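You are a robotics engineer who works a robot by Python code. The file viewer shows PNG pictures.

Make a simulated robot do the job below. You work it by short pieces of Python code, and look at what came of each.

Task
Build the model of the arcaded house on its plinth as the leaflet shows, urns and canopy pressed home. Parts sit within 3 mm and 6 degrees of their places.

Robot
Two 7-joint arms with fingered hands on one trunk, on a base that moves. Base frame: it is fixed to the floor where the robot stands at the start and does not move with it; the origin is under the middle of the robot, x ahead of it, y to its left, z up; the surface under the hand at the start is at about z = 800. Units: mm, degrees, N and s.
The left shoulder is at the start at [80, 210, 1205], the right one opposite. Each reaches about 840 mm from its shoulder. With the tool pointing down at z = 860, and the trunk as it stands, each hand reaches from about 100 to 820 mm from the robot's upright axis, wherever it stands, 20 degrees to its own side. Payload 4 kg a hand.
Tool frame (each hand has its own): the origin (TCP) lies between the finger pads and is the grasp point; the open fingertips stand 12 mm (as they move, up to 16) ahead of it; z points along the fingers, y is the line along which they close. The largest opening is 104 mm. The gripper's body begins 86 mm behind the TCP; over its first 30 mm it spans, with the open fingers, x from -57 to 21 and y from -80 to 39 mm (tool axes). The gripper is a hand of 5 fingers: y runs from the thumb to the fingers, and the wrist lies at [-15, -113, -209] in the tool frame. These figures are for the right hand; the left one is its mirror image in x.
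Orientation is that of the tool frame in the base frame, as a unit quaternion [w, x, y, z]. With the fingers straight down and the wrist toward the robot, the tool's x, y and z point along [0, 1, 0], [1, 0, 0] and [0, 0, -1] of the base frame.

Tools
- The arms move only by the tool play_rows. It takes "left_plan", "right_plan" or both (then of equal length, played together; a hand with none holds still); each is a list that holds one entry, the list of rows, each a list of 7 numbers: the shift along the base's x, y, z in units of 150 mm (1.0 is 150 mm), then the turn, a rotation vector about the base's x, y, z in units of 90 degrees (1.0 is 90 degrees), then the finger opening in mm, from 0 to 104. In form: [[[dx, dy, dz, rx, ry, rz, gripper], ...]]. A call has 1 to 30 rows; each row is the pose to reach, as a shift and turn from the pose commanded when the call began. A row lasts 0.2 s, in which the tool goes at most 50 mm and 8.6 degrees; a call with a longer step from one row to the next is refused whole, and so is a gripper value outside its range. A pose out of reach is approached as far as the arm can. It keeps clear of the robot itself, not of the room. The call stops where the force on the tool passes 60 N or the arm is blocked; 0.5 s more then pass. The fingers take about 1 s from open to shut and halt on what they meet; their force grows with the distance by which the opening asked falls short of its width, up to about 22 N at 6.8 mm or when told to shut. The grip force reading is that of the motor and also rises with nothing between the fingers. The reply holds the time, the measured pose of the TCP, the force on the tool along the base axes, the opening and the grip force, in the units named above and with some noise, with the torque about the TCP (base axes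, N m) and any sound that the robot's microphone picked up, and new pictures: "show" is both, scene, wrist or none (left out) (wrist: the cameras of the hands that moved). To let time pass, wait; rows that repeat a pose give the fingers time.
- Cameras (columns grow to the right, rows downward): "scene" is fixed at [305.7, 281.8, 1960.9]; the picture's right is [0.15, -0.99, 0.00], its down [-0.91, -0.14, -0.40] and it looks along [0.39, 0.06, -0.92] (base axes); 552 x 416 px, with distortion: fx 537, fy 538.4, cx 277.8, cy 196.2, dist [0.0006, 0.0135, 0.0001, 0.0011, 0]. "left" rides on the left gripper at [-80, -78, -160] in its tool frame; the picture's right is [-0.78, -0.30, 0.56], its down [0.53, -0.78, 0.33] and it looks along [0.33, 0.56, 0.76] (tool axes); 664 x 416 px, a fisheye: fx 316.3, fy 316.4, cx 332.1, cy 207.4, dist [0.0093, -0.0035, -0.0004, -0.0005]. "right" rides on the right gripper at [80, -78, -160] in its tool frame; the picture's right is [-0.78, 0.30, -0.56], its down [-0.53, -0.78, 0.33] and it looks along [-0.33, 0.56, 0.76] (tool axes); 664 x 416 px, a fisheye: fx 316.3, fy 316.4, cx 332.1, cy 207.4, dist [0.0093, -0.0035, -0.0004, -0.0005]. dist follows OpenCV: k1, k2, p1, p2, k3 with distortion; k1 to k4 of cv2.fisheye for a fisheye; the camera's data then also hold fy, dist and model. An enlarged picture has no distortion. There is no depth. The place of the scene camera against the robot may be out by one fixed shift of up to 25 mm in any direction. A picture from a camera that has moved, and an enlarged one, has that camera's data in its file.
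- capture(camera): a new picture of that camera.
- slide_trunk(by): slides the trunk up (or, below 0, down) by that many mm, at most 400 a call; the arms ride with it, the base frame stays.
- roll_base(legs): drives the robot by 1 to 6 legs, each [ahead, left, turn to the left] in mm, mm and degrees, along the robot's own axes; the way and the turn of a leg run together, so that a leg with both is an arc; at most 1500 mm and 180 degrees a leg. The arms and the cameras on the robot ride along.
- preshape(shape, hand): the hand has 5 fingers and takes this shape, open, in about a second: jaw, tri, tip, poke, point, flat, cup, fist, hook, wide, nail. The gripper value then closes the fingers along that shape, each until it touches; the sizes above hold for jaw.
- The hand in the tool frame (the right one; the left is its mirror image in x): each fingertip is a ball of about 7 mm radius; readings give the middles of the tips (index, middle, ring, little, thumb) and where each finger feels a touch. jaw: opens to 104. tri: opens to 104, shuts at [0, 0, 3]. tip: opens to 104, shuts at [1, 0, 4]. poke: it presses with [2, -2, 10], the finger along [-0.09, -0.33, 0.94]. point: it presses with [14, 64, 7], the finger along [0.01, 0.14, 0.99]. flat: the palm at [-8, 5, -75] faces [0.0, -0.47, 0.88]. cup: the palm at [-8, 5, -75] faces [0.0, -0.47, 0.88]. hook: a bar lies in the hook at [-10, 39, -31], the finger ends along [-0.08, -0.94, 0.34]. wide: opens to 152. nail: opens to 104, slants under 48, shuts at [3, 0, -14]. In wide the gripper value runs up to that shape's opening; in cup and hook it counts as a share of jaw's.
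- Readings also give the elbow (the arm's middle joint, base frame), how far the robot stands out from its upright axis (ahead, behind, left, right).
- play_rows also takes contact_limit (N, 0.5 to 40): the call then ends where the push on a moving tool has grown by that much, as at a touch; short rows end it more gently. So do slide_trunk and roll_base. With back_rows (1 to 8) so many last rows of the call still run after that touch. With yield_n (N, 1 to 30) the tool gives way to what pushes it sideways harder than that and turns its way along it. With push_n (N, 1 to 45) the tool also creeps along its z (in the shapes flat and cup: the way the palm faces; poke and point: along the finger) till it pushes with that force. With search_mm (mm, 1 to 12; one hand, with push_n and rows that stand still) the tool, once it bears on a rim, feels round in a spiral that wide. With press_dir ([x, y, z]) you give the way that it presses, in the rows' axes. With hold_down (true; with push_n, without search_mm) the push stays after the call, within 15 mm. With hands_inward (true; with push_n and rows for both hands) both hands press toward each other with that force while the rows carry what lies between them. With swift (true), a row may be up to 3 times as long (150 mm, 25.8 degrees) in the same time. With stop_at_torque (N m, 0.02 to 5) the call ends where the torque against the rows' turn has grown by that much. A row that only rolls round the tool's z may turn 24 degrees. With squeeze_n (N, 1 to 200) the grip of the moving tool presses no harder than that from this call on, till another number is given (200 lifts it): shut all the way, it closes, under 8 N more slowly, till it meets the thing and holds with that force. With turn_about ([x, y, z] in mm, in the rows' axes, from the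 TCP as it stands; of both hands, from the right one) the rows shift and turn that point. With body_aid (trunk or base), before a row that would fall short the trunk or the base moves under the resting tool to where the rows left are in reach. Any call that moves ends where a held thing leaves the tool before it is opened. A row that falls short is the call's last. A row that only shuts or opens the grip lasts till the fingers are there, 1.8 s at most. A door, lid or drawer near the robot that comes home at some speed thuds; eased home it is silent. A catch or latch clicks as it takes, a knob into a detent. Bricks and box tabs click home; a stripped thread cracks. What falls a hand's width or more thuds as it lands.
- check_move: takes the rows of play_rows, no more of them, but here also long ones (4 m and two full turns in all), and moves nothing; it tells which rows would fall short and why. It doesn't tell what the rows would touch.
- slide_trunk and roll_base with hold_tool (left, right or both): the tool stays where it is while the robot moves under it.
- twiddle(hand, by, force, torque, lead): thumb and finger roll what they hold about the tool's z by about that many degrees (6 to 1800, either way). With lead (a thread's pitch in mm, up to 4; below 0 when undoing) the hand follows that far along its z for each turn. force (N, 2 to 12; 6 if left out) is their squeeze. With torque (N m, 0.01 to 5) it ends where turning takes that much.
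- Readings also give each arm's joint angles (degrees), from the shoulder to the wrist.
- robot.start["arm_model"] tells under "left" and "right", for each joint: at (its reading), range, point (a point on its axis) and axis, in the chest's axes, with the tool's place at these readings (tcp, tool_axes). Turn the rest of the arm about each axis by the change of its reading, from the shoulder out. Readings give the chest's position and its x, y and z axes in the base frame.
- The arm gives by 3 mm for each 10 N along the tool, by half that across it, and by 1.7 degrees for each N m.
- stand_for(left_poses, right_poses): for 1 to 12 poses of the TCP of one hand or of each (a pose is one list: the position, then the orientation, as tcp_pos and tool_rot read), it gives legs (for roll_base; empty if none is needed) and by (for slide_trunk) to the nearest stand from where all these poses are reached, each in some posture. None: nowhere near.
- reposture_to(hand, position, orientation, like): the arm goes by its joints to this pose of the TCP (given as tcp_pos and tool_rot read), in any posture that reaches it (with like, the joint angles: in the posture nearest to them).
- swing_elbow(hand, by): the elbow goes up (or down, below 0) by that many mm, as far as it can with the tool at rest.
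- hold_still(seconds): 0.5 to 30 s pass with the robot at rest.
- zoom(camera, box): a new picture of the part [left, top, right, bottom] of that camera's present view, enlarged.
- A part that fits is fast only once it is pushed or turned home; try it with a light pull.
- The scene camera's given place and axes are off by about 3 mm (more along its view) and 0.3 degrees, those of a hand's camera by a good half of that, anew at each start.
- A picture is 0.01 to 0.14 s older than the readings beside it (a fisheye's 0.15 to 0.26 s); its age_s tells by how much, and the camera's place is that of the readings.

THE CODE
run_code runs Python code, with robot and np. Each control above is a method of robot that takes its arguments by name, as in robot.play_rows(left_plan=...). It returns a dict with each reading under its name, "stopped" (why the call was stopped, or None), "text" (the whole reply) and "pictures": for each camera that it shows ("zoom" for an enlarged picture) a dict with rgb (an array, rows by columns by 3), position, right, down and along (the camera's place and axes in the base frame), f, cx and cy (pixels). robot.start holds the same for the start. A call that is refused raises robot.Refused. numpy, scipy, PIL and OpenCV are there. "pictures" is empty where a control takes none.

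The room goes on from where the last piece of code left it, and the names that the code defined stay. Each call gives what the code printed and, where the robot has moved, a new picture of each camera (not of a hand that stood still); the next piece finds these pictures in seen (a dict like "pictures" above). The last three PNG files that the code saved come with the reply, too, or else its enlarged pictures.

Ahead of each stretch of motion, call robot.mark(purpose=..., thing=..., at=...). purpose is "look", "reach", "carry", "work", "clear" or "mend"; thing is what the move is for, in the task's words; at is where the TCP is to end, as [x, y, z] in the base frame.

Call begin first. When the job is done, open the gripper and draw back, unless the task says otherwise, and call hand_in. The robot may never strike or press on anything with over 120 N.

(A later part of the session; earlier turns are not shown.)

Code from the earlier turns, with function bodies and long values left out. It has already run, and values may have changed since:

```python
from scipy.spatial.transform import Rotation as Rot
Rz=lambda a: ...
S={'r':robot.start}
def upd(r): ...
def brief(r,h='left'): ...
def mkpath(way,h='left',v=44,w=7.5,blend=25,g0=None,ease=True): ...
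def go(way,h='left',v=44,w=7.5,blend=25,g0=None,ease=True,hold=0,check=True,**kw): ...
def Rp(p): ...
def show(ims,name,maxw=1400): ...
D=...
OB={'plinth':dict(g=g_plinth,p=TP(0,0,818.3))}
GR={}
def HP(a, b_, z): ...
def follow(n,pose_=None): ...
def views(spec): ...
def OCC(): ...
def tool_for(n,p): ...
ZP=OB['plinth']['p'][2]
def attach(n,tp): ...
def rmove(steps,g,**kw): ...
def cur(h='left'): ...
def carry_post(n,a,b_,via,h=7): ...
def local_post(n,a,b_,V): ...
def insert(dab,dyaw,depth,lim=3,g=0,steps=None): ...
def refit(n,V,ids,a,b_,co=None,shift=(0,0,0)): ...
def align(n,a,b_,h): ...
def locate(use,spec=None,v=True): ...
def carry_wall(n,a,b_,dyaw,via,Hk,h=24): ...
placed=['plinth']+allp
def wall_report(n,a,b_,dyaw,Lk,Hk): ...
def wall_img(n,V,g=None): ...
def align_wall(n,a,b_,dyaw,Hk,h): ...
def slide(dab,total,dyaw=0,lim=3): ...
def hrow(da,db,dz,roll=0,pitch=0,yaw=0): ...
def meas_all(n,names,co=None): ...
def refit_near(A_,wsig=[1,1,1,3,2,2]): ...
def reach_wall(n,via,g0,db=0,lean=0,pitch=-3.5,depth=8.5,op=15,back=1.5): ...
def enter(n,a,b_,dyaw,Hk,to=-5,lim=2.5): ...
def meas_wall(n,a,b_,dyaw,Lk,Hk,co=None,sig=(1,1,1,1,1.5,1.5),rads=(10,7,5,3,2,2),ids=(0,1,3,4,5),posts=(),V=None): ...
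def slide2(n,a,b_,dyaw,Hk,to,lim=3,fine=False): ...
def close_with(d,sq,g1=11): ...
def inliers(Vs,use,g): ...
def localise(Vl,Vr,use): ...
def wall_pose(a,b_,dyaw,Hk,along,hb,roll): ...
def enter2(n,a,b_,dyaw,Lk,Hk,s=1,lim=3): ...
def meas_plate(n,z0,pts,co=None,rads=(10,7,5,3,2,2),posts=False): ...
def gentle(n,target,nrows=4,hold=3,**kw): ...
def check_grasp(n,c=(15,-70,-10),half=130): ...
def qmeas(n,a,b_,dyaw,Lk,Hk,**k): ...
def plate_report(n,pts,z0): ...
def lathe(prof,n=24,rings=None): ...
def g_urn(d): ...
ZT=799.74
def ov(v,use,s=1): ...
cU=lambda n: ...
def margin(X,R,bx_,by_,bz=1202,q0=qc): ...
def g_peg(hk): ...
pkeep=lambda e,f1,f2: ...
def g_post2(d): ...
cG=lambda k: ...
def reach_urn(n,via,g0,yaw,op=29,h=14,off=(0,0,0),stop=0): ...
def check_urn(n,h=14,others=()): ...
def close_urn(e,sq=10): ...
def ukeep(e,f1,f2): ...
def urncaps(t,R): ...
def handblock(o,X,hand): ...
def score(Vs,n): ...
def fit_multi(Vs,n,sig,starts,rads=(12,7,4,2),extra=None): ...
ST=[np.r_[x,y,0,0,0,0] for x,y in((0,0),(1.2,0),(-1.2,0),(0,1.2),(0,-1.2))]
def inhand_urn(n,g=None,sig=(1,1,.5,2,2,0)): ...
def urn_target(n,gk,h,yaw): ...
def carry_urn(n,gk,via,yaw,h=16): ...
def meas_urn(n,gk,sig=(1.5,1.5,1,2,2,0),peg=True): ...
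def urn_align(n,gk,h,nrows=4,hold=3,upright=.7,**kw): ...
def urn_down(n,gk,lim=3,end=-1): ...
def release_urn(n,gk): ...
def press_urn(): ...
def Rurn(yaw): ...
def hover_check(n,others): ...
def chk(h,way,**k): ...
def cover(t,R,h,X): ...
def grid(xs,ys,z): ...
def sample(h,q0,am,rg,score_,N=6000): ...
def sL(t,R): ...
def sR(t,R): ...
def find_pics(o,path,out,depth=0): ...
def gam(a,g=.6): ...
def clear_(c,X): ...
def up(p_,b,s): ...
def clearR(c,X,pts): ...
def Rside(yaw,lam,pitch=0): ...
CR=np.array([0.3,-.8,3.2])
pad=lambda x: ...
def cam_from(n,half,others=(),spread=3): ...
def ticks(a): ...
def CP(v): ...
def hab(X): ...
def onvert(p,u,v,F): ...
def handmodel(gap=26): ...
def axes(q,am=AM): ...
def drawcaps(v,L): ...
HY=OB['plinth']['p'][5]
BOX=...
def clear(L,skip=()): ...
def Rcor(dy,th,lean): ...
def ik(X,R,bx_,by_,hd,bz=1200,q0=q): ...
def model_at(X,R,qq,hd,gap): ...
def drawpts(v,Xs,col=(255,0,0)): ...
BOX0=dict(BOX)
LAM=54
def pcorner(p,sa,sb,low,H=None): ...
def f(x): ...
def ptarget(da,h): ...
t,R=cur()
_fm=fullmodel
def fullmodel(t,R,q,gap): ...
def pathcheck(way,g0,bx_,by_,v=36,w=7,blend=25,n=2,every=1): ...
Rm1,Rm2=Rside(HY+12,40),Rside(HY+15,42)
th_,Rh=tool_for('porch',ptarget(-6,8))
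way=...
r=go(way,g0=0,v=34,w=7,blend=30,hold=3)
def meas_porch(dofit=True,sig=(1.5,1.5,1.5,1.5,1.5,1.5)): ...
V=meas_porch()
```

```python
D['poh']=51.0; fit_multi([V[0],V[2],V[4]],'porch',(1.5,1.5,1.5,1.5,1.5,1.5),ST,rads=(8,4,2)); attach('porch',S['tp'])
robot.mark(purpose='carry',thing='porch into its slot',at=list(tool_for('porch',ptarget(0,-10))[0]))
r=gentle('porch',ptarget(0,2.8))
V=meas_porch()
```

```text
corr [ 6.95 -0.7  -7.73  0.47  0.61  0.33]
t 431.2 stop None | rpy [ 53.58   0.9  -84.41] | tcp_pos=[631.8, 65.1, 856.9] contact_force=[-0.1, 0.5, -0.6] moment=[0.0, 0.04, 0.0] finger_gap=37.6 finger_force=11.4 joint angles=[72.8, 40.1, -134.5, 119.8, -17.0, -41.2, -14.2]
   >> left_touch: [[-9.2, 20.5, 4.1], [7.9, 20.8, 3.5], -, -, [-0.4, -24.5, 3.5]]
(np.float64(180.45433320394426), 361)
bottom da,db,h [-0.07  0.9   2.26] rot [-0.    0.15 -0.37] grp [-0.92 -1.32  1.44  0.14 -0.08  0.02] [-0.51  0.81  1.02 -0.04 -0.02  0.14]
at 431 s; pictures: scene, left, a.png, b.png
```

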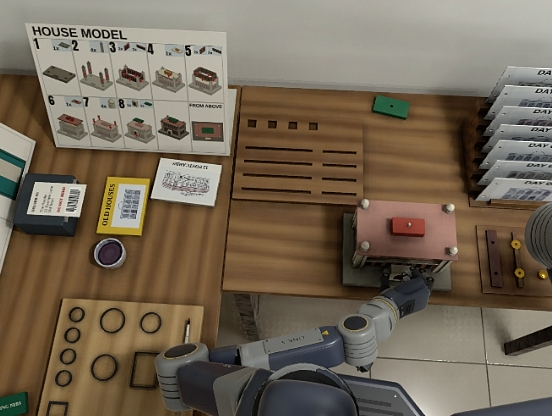

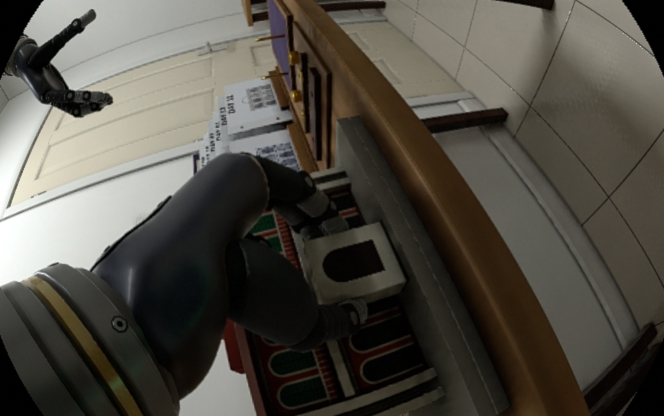

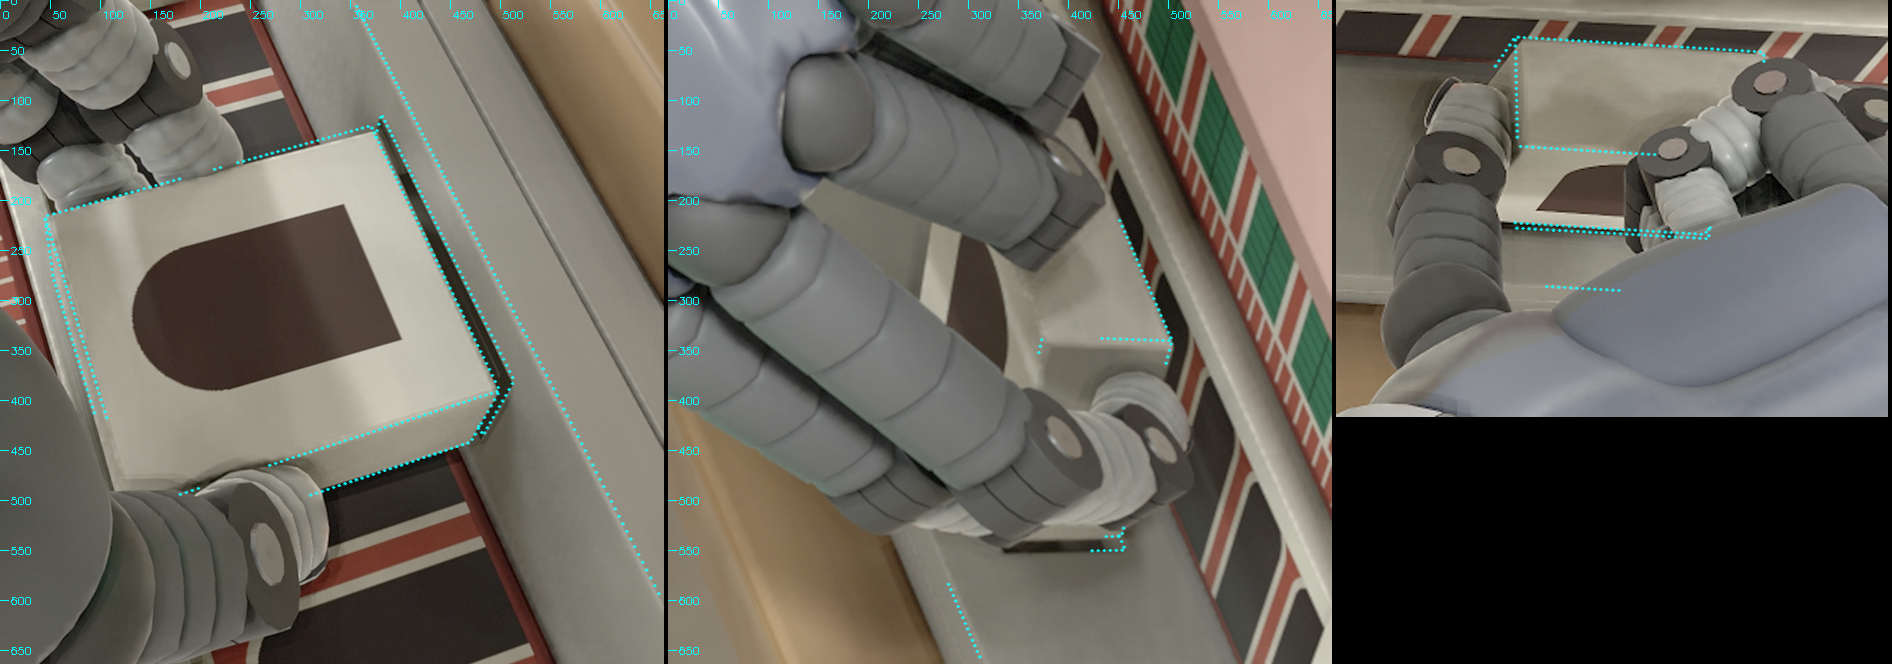

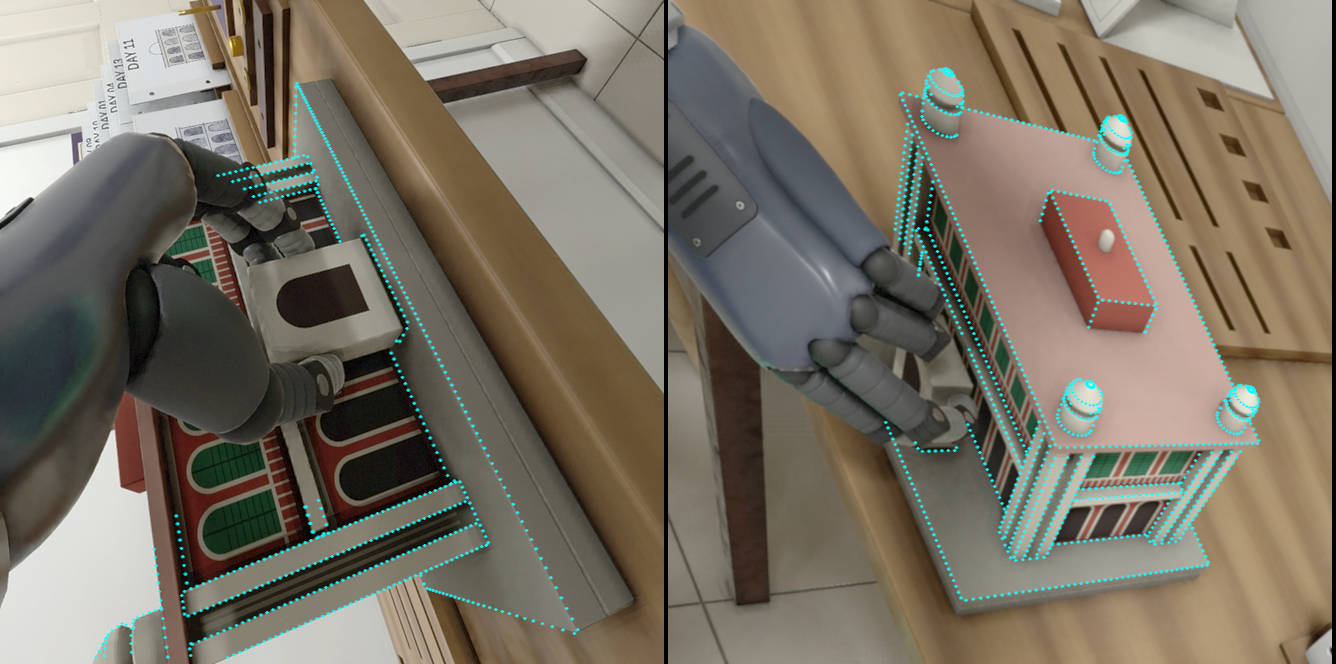

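```python
d=Rz(HY)@np.array([0.05,-1.1,0]); h=2.26
hs=[h,h,h-.5,h-1.3,h-2.3]+list(np.arange(h-3.5,-11.6,-1.4))
z0=S['r']['left_tcp_pos'][2]
r=rmove([list(d*min(1,(k+1)/2)+[0,0,x-h])+[0,0,.3*min(1,(k+1)/2)] for k,x in enumerate(hs)],0,contact_limit=3.5); print('down',z0-r['left_tcp_pos'][2])
V=meas_porch()
```

```text
t 433.3 stop stopped in row 8 (left hand): the force on the tool changed by as much as was asked; the commanded pose now lies on the row's line, as far along as the tool got | rpy [ 53.74   0.89 -84.41] | tcp_pos=[631.2, 64.2, 856.4] contact_force=[-0.3, 0.5, 0.6] moment=[0.0, -0.02, -0.02] finger_gap=38.0 finger_force=11.9 joint angles=[72.8, 39.6, -134.8, 119.4, -17.6, -41.2, -14.0]
   >> left_touch: [[-8.8, 19.5, 4.2], [9.1, 19.5, 4.1], -, -, [-1.8, -23.9, 3.3]]
down 0.5
(np.float64(177.09762518001824), 368)
bottom da,db,h [-1.17 -0.5   0.86] rot [0.71 0.67 0.87] grp [-1.81 -1.63  2.23  0.16 -0.09  0.02] [-0.35  0.91  1.22 -0.03 -0.03  0.16]
at 433 s; pictures: scene, a.png, b.png
```

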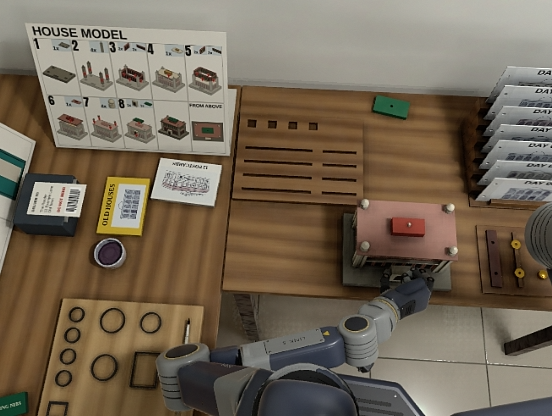

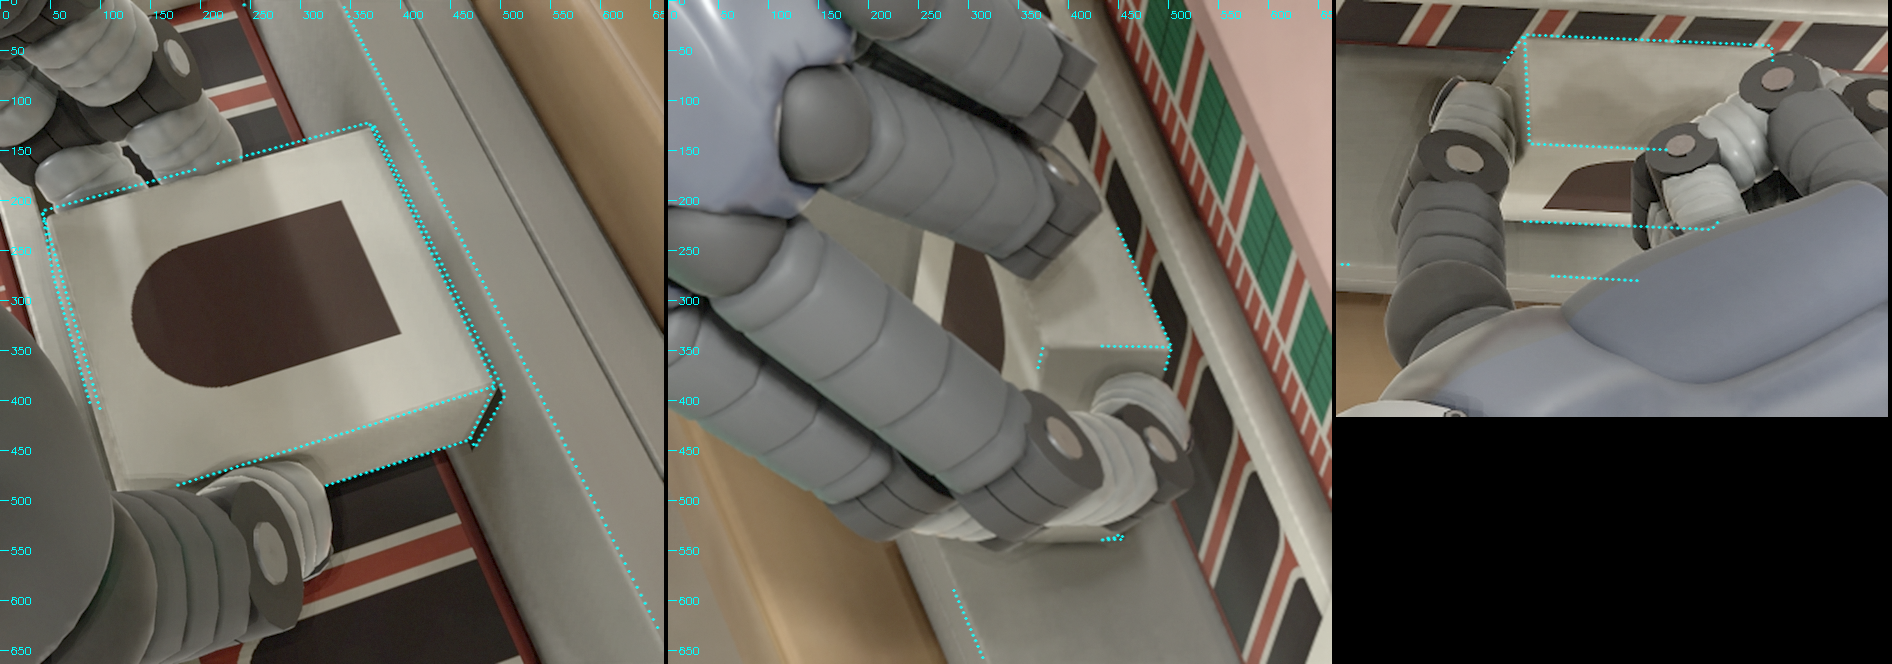

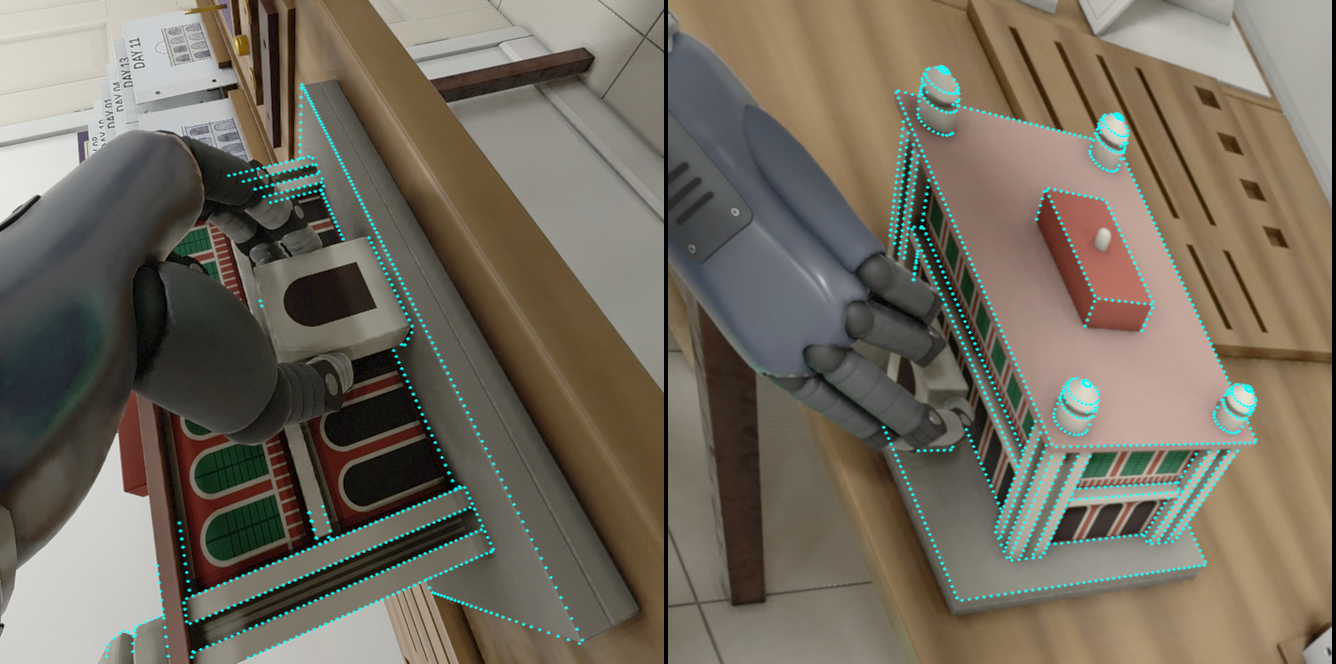

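```python
def porch_corners(V):
    gl_,gr_=V[0]['grp'],V[2]['grp']
    W,tp=views([('left',HP(-72,22,ZP),22),('left',HP(-79,-22,ZP),22),('right',HP(-69,-22,ZP),11)])
    GR[W[0]['grp']]=GR[gl_].copy(); GR[W[2]['grp']]=GR[gr_].copy()
    for w_ in W: w_['hand']=[]
    show([gam(w_['rgb']) for w_ in W],'a.png',1990); show([gam(ov(w_,['porch','plinth'])) for w_ in W],'b.png',1990); return W
W=porch_corners(V)
```

```text
at 433 s; pictures: a.png, b.png
```

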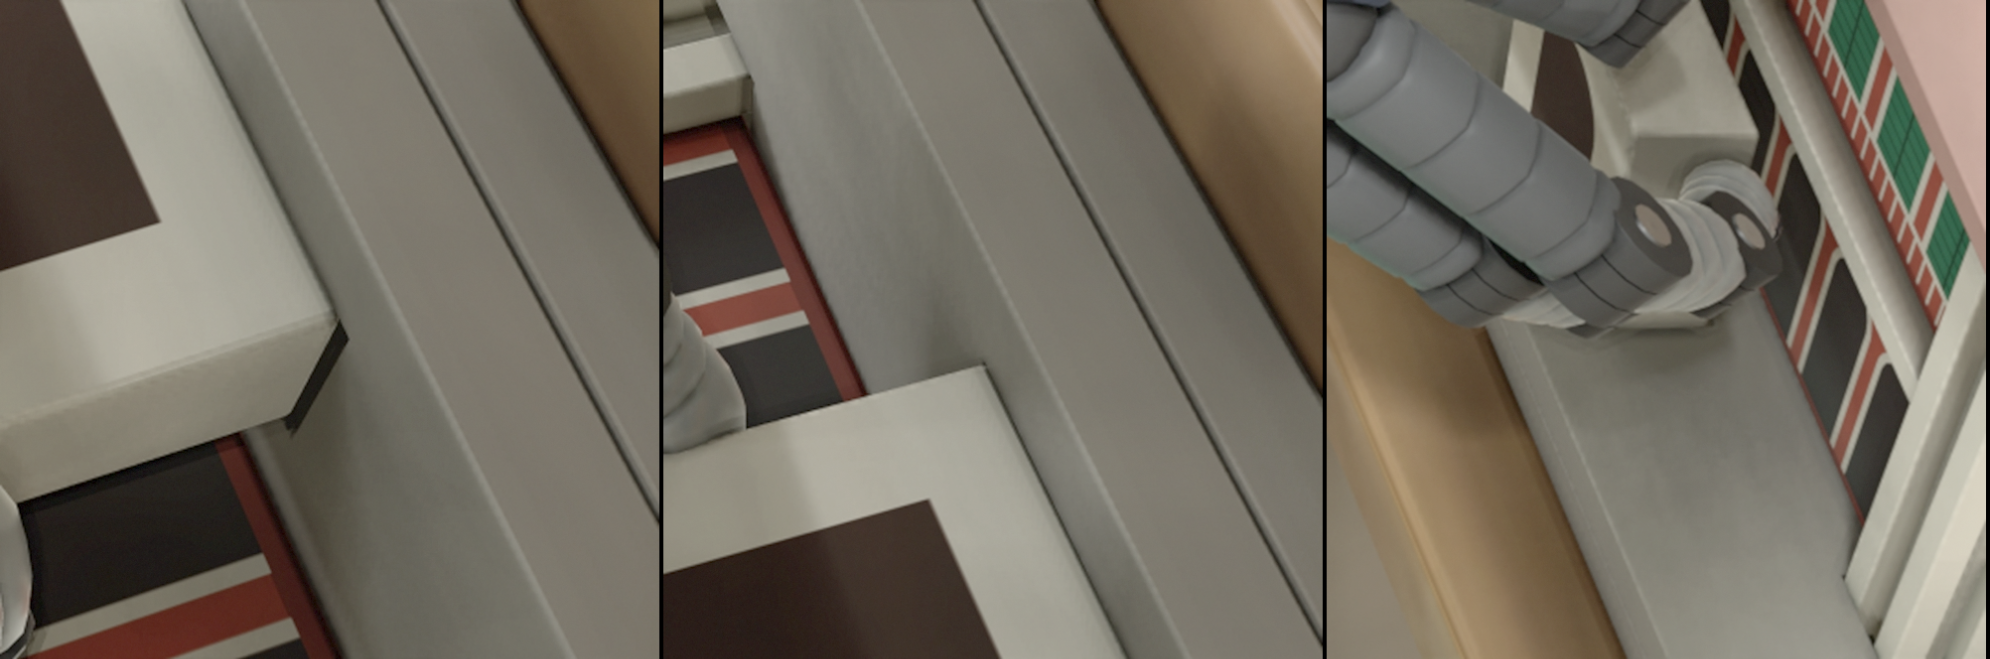

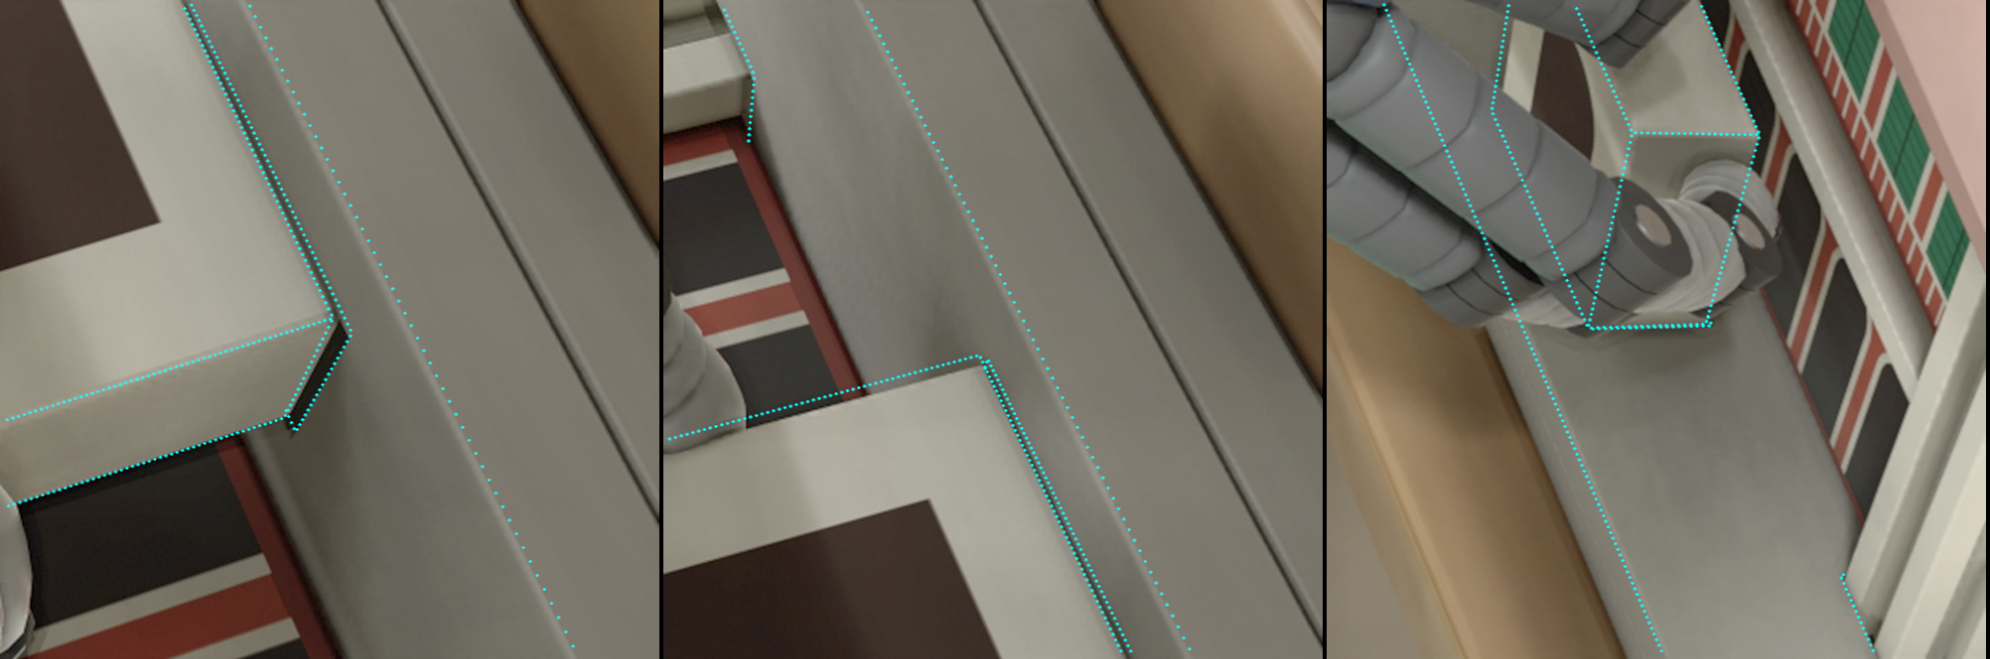

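```python
D['pob']=43.4; D['poa']=19.6
d=Rz(HY)@np.array([1.2,0.6,0]); z0=S['r']['left_tcp_pos'][2]
robot.mark(purpose='carry',thing='porch into its slot',at=list(cur()[0]-[0,0,10]))
fs=[.3,.6,.85,1]+[1]*8
r=rmove([list(d*f)+[0,-.3*f,-.4*f] for f in fs],0,push_n=2.5,press_dir=[0,0,-1]); print('down',z0-r['left_tcp_pos'][2],r.get('left_mean force'))
V=meas_porch(); W=porch_corners(V)
```

```text
t 436.0 stop None | rpy [ 53.74   0.89 -84.41] | tcp_pos=[630.6, 66.4, 846.2] contact_force=[0.1, 0.4, 0.2] moment=[0.0, -0.03, 0.03] finger_gap=37.6 finger_force=12.0 joint angles=[73.8, 39.3, -136.0, 117.8, -19.2, -39.4, -12.9]
   >> left_touch: [[-8.5, 20.1, 3.9], [9.4, 20.7, 3.6], -, -, [-0.8, -23.4, 3.7]]
down 10.199999999999932 [0.14, -0.18, 0.14]
(np.float64(133.76367528670636), 348)
bottom da,db,h [ 1.23  0.3  -7.94] rot [ 0.3  -1.25  0.23] grp [-0.65 -1.86  1.86  0.15 -0.09  0.01] [-0.51  0.85  1.07 -0.04 -0.02  0.14]
at 436 s; pictures: scene, left, a.png, b.png
```

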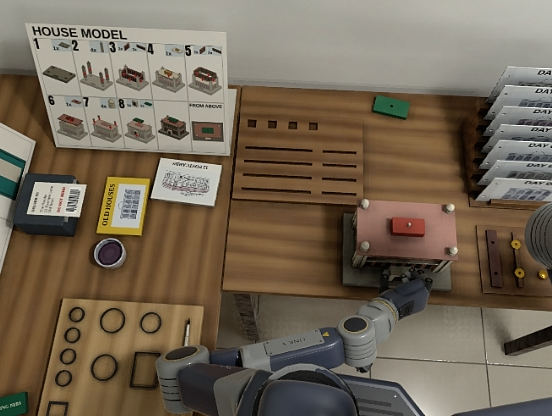

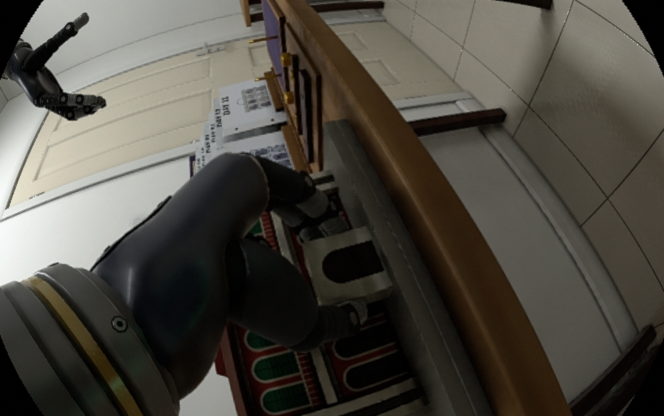

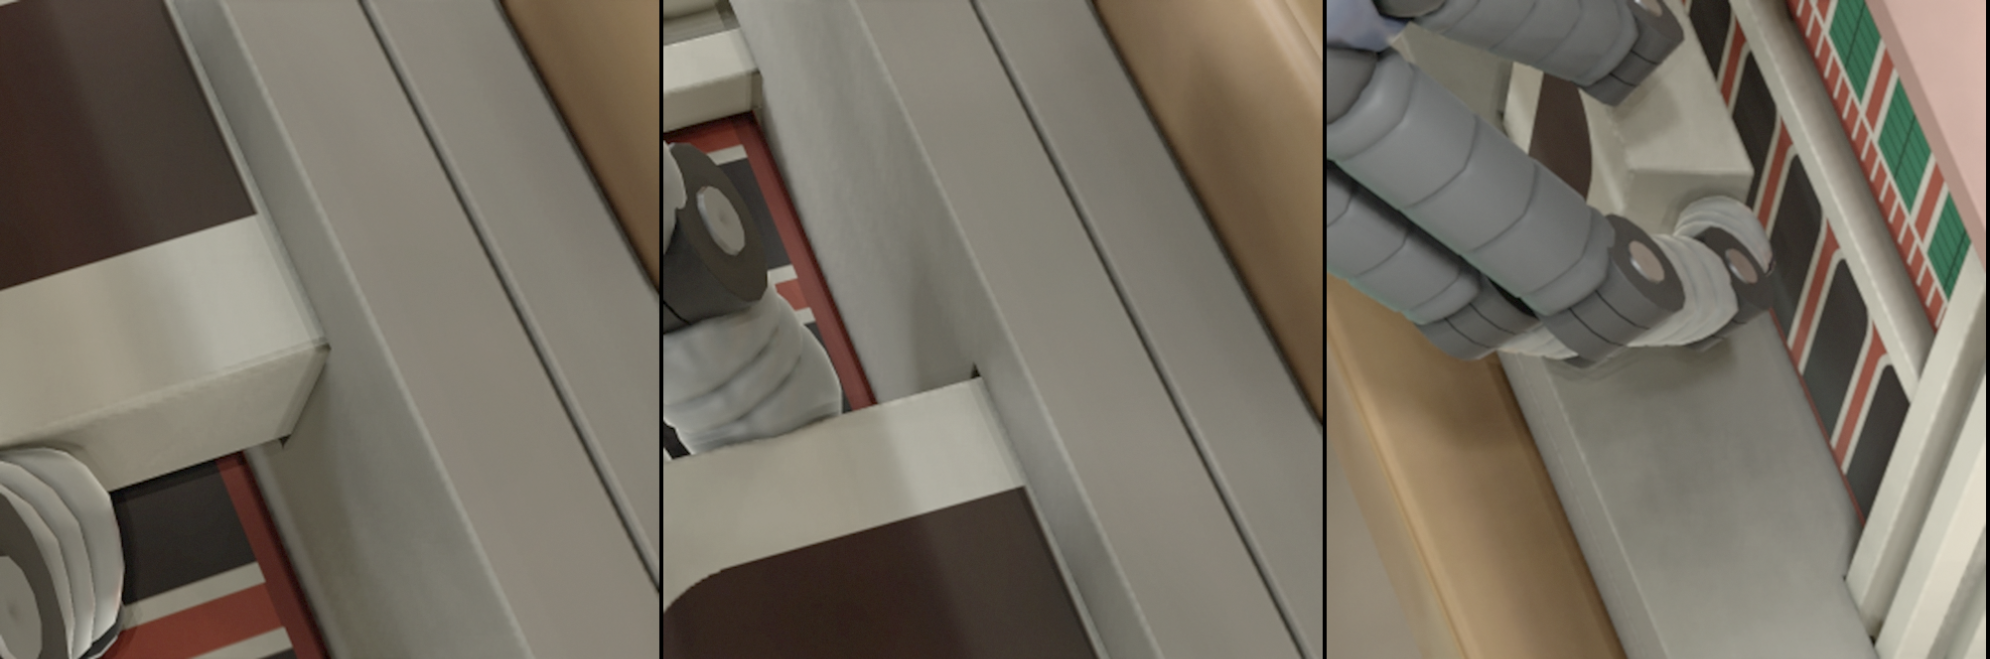

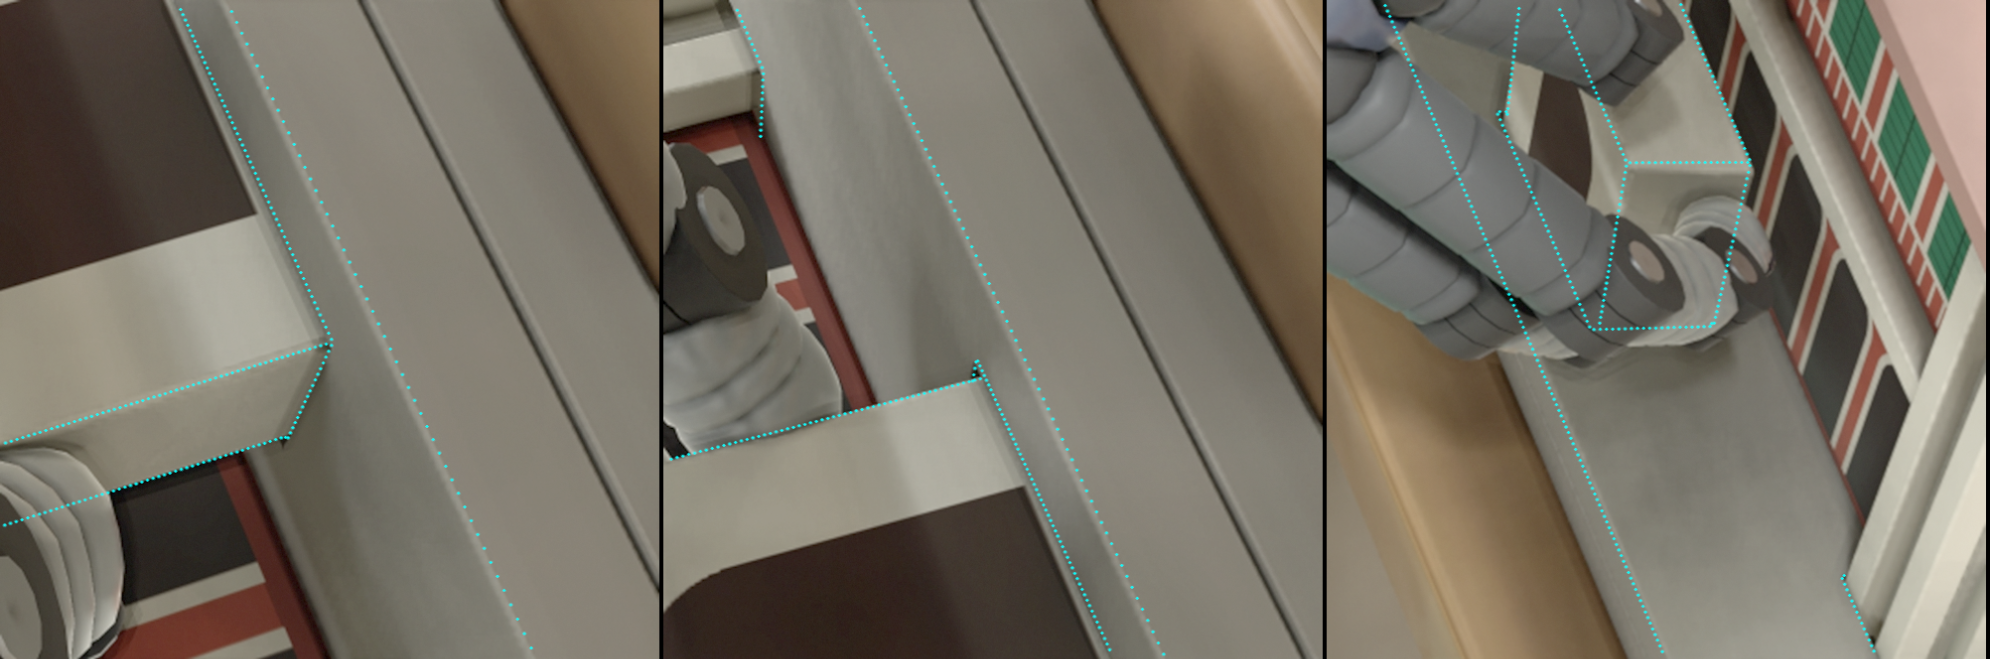

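```python
z0=S['r']['left_tcp_pos'][2]
r=rmove([[0,0,0]]*4,0,push_n=3,press_dir=[0,0,-1]); print('down',z0-r['left_tcp_pos'][2],r.get('left_mean force'))
V=meas_porch(); W=porch_corners(V)
```

```text
t 437.0 stop None | rpy [ 53.83   0.73 -84.36] | tcp_pos=[630.5, 66.5, 845.7] contact_force=[-0.8, 0.7, 3.5] moment=[-0.03, -0.04, 0.0] finger_gap=37.9 finger_force=12.4 joint angles=[74.0, 39.3, -136.2, 117.7, -19.5, -39.2, -12.8]
   >> left_touch: [[-8.3, 20.5, 4.8], [9.3, 20.5, 3.8], -, -, [-0.5, -23.9, 2.8]]
down 0.5 [-0.24, 0.48, 2.54]
(np.float64(144.27520146736634), 345)
bottom da,db,h [ 1.23 -0.   -8.04] rot [-0.46 -1.95  0.05] grp [-0.79 -0.22  1.66  0.13 -0.1  -0.05] [-0.57  0.73  0.91 -0.04 -0.01  0.14]
at 437 s; pictures: scene, a.png, b.png
```

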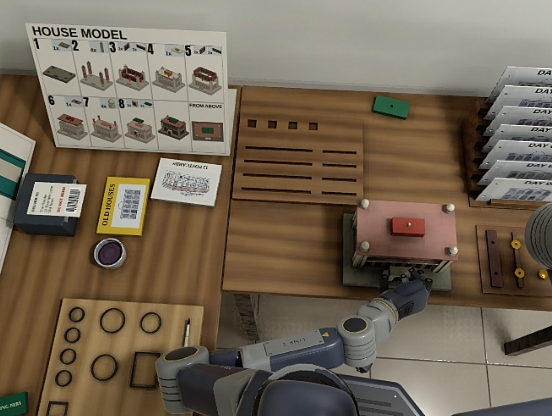

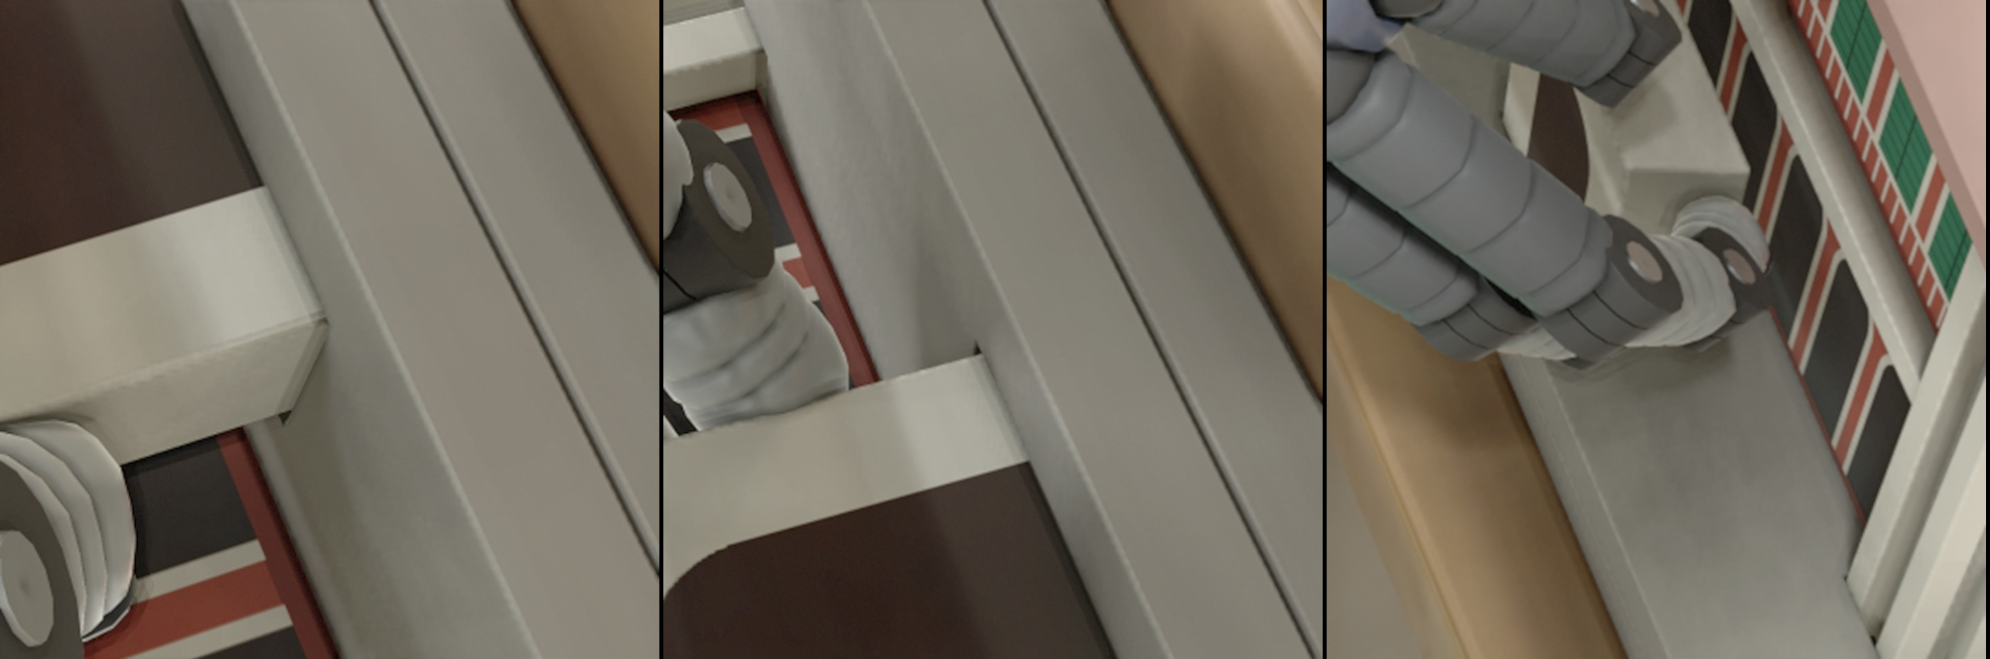

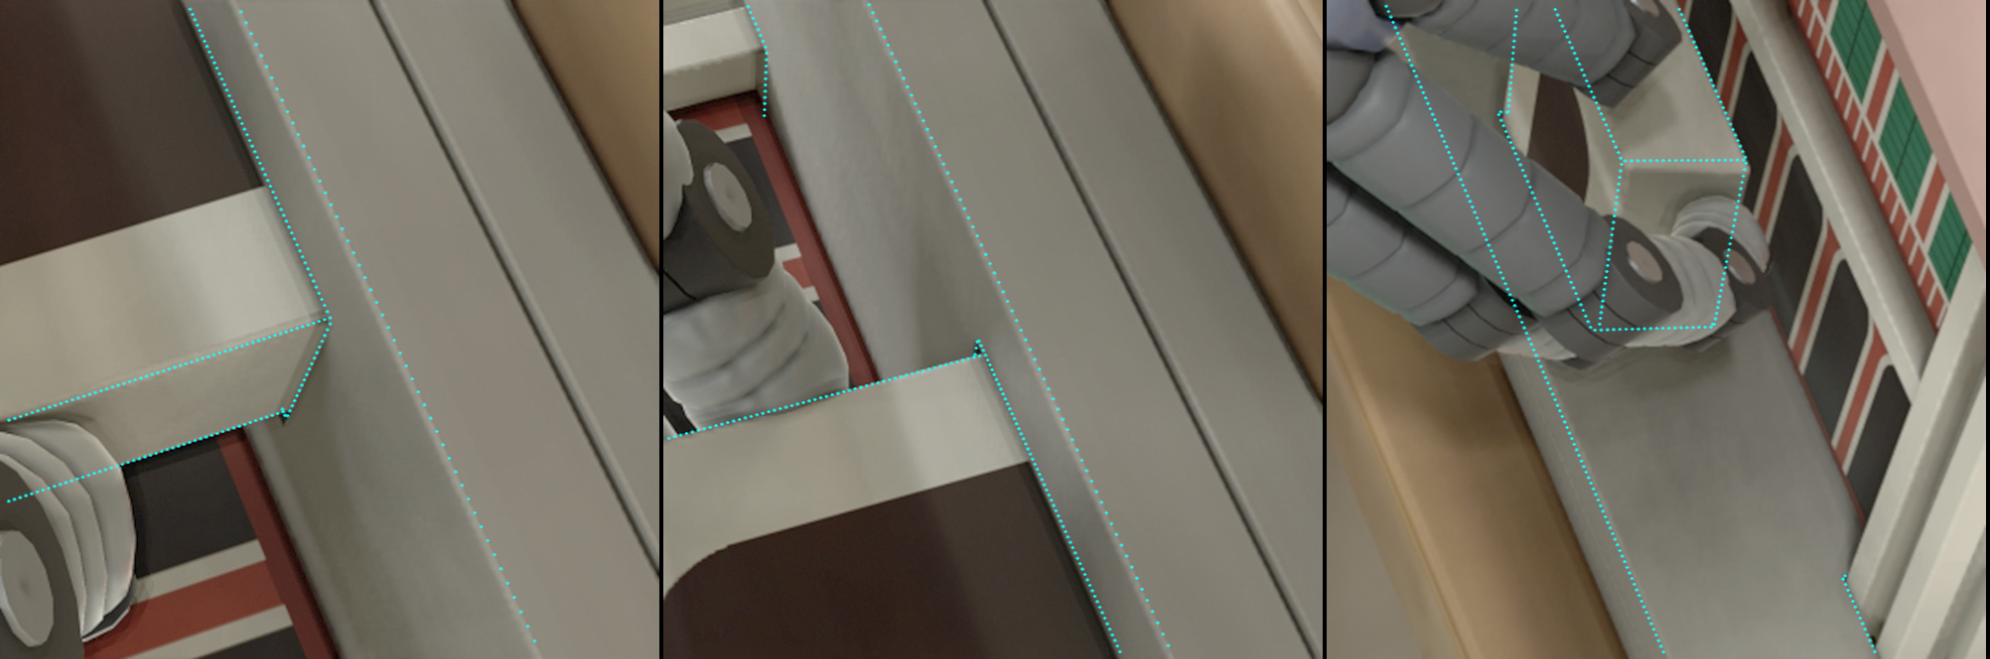

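```python
robot.mark(purpose='clear',thing='porch',at=list(HP(-102,0,862)))
r=upd(robot.play_rows(left_plan=[[[0,0,0.6/150,0,0,0,62]]])); brief(r)
HELD=None; OB['porch']['p'][:]=ptarget(0,-10); placed.append('porch')
BOX['porch']=([-79,-22,810],[-59,22,861]); BOX['canopy']=BOX0['canopy']; BOX['u2']=([37,-93,928],[53,-77,954])
cp=OB['canopy']['p']; Rc_=Rside(cp[5],18,-.7); t,R=cur()
pre=np.array([1057-184,101,885.])
way=[(t+Rz(HY)@[-30,0,20],R,66),(HP(-108,5,945),Rside(HY,28),80),(HP(-60,15,1008),Rside(HY-5,18),92),(HP(85,15,1005),Rc_,98),(pre,Rc_,98)]
pathcheck(way,62,231,36,v=40,blend=25)
print(robot.check_move(left_plan=[mkpath(way,'left',40,7,25,62,True)])['text'])
```

```text
t 438.5 stop None | rpy [ 53.84   0.89 -84.41] | tcp_pos=[630.0, 64.8, 846.4] contact_force=[-0.2, 0.0, 0.1] moment=[-0.03, 0.02, -0.03] finger_gap=61.2 finger_force=0.0 joint angles=[73.9, 39.3, -136.2, 117.7, -19.3, -39.4, -12.8]
[-85.2  -1.1 853.3] 0.0 [  60.   47. -134.  119.  -24.  -47.    4.] el [ 411.  457. 1010.] {('hand', 'porch'): 8, ('hand', 'floor'): 16}
[-102.3   -0.7  870.6] 0.0 [  55.   52. -134.  124.  -22.  -53.    8.] el [ 436.  459. 1027.] {('hand', 'porch'): 20, ('hand', 'floor'): 30}
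[-104.3    1.   892.1] 0.0 [  51.   58. -125.  128.   -4.  -55.    6.] el [ 459.  463. 1052.] {('hand', 'porch'): 32, ('hand', 'roof'): 34}
[-105.8    2.6  913.7] 0.0 [  48.   65. -116.  131.   14.  -55.    4.] el [ 479.  467. 1083.] {('hand', 'roof'): 28, ('hand', 'body'): 39}
[-107.3    4.3  935.3] 0.0 [  46.   72. -107.  131.   33.  -54.    3.] el [ 493.  471. 1116.] {('hand', 'roof'): 30, ('hand', 'body'): 43}
[-94.9   7.7 962.2] 0.0 [ 47.  79. -97. 127.  56. -52.  -6.] el [ 497.  479. 1151.] {('hand', 'roof'): 35, ('hand', 'u4'): 36}
[-71.   12.7 993.5] 0.0 [ 47.  83. -88. 119.  78. -55. -21.] el [ 498.  481. 1163.] {('hand', 'u4'): 33, ('hand', 'u3'): 47}
[ -38.7   15.  1007.6] 0.0 [ 45.  83. -83. 110.  89. -58. -33.] el [ 505.  474. 1162.] {('hand', 'u4'): 43, ('hand', 'block'): 45}
[   0.8   15.  1006.7] 0.0 [ 42.  81. -81. 101.  93. -60. -43.] el [ 515.  464. 1156.] {('hand', 'block'): 36, ('hand', 'u1'): 49}
[  40.3   15.  1005.9] 0.0 [ 38.  81. -80.  90.  97. -63. -53.] el [ 528.  449. 1152.] {('hand', 'block'): 37, ('hand', 'u1'): 41}
[  79.1   15.  1003.7] 0.0 [ 34.  80. -78.  79. 101. -65. -63.] el [ 542.  431. 1149.] {('hand', 'u2'): 52, ('hand', 'u1'): 52}
[105.2  14.5 977.1] 0.0 [ 31.  78. -78.  71. 101. -65. -69.] el [ 550.  417. 1137.] {('hand', 'u2'): 40, ('hand', 'roof'): 45}
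[128.4  14.  945.1] 0.0 [ 28.  75. -79.  63. 101. -63. -76.] el [ 556.  402. 1123.] {('hand', 'u2'): 38, ('hand', 'roof'): 42}
[150.2  13.5 915. ] 0.0 [ 24.  73. -78.  55. 102. -63. -82.] el [ 562.  383. 1112.] {('hand', 'roof'): 46, ('hand', 'u2'): 51}
[164.7  13.2 895. ] 0.0 [ 21.  72. -77.  48. 103. -62. -87.] el [ 567.  368. 1106.] {('hand', 'roof'): 56, ('cam', 'u1'): 63}
[172.  13. 885.] 0.0 [ 19.  71. -77.  44. 103. -62. -90.] el [ 570.  360. 1103.] {('cam', 'u1'): 54, ('hand', 'roof'): 64}
every row is in reach
left fingertips at the last pose, as now bent (base frame): [[861.0, 65.0, 880.0], [878.0, 63.0, 885.0], [881.0, 110.0, 948.0], [889.0, 109.0, 958.0], [879.0, 141.0, 882.0]]
at 439 s; pictures: scene, left
```

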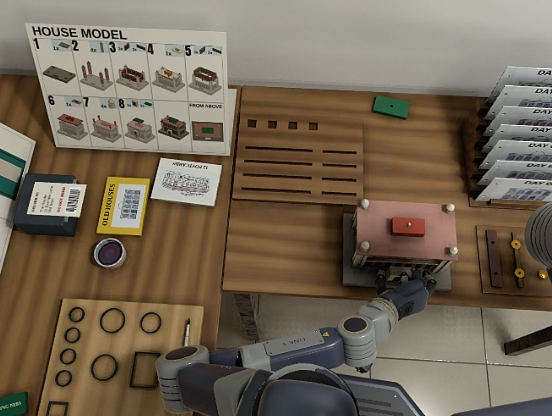

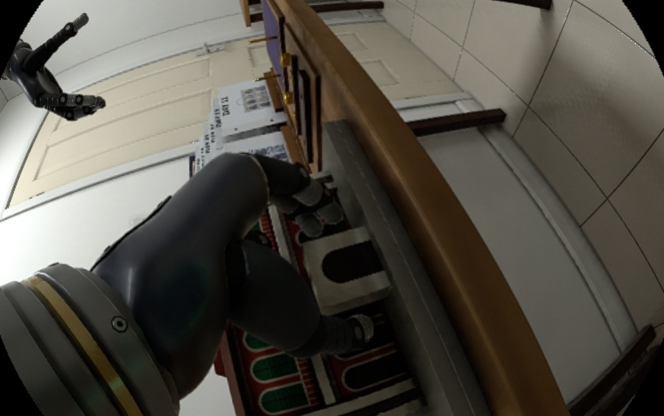

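```python
pre=np.array([1057-184,102,900.]); way[-1]=(pre,Rc_,98)
Xc_=np.array([cp[0],cp[1],ZT+10.3])-Rc_@CR
robot.mark(purpose='reach',thing='canopy',at=list(Xc_))
r=go(way,g0=62,v=40,w=7,blend=25)
if r['stopped'] is None:
    r=upd(robot.roll_base(legs=[[184,-1,0]])); brief(r); print(r['robot x, y, heading'])
```

```text
t 442.2 stop None | rpy [ 18.17  -0.88 -97.58] | tcp_pos=[873.5, 102.5, 900.1] contact_force=[0.8, 0.2, -0.2] moment=[0.02, -0.02, -0.02] finger_gap=95.9 finger_force=0.0 joint angles=[19.0, 66.5, -61.6, 48.3, 88.4, -69.5, -87.0]
t 444.6 stop None | rpy [ 18.16  -0.79 -97.44] | tcp_pos=[1059.6, 102.9, 901.2] contact_force=[0.0, -0.3, 0.3] moment=[-0.02, -0.01, -0.01] finger_gap=95.9 finger_force=0.1 joint angles=[19.1, 66.5, -61.6, 48.6, 88.4, -69.5, -86.8]
[418.9, 34.3, 0.2]
at 445 s; pictures: scene, right, left
```

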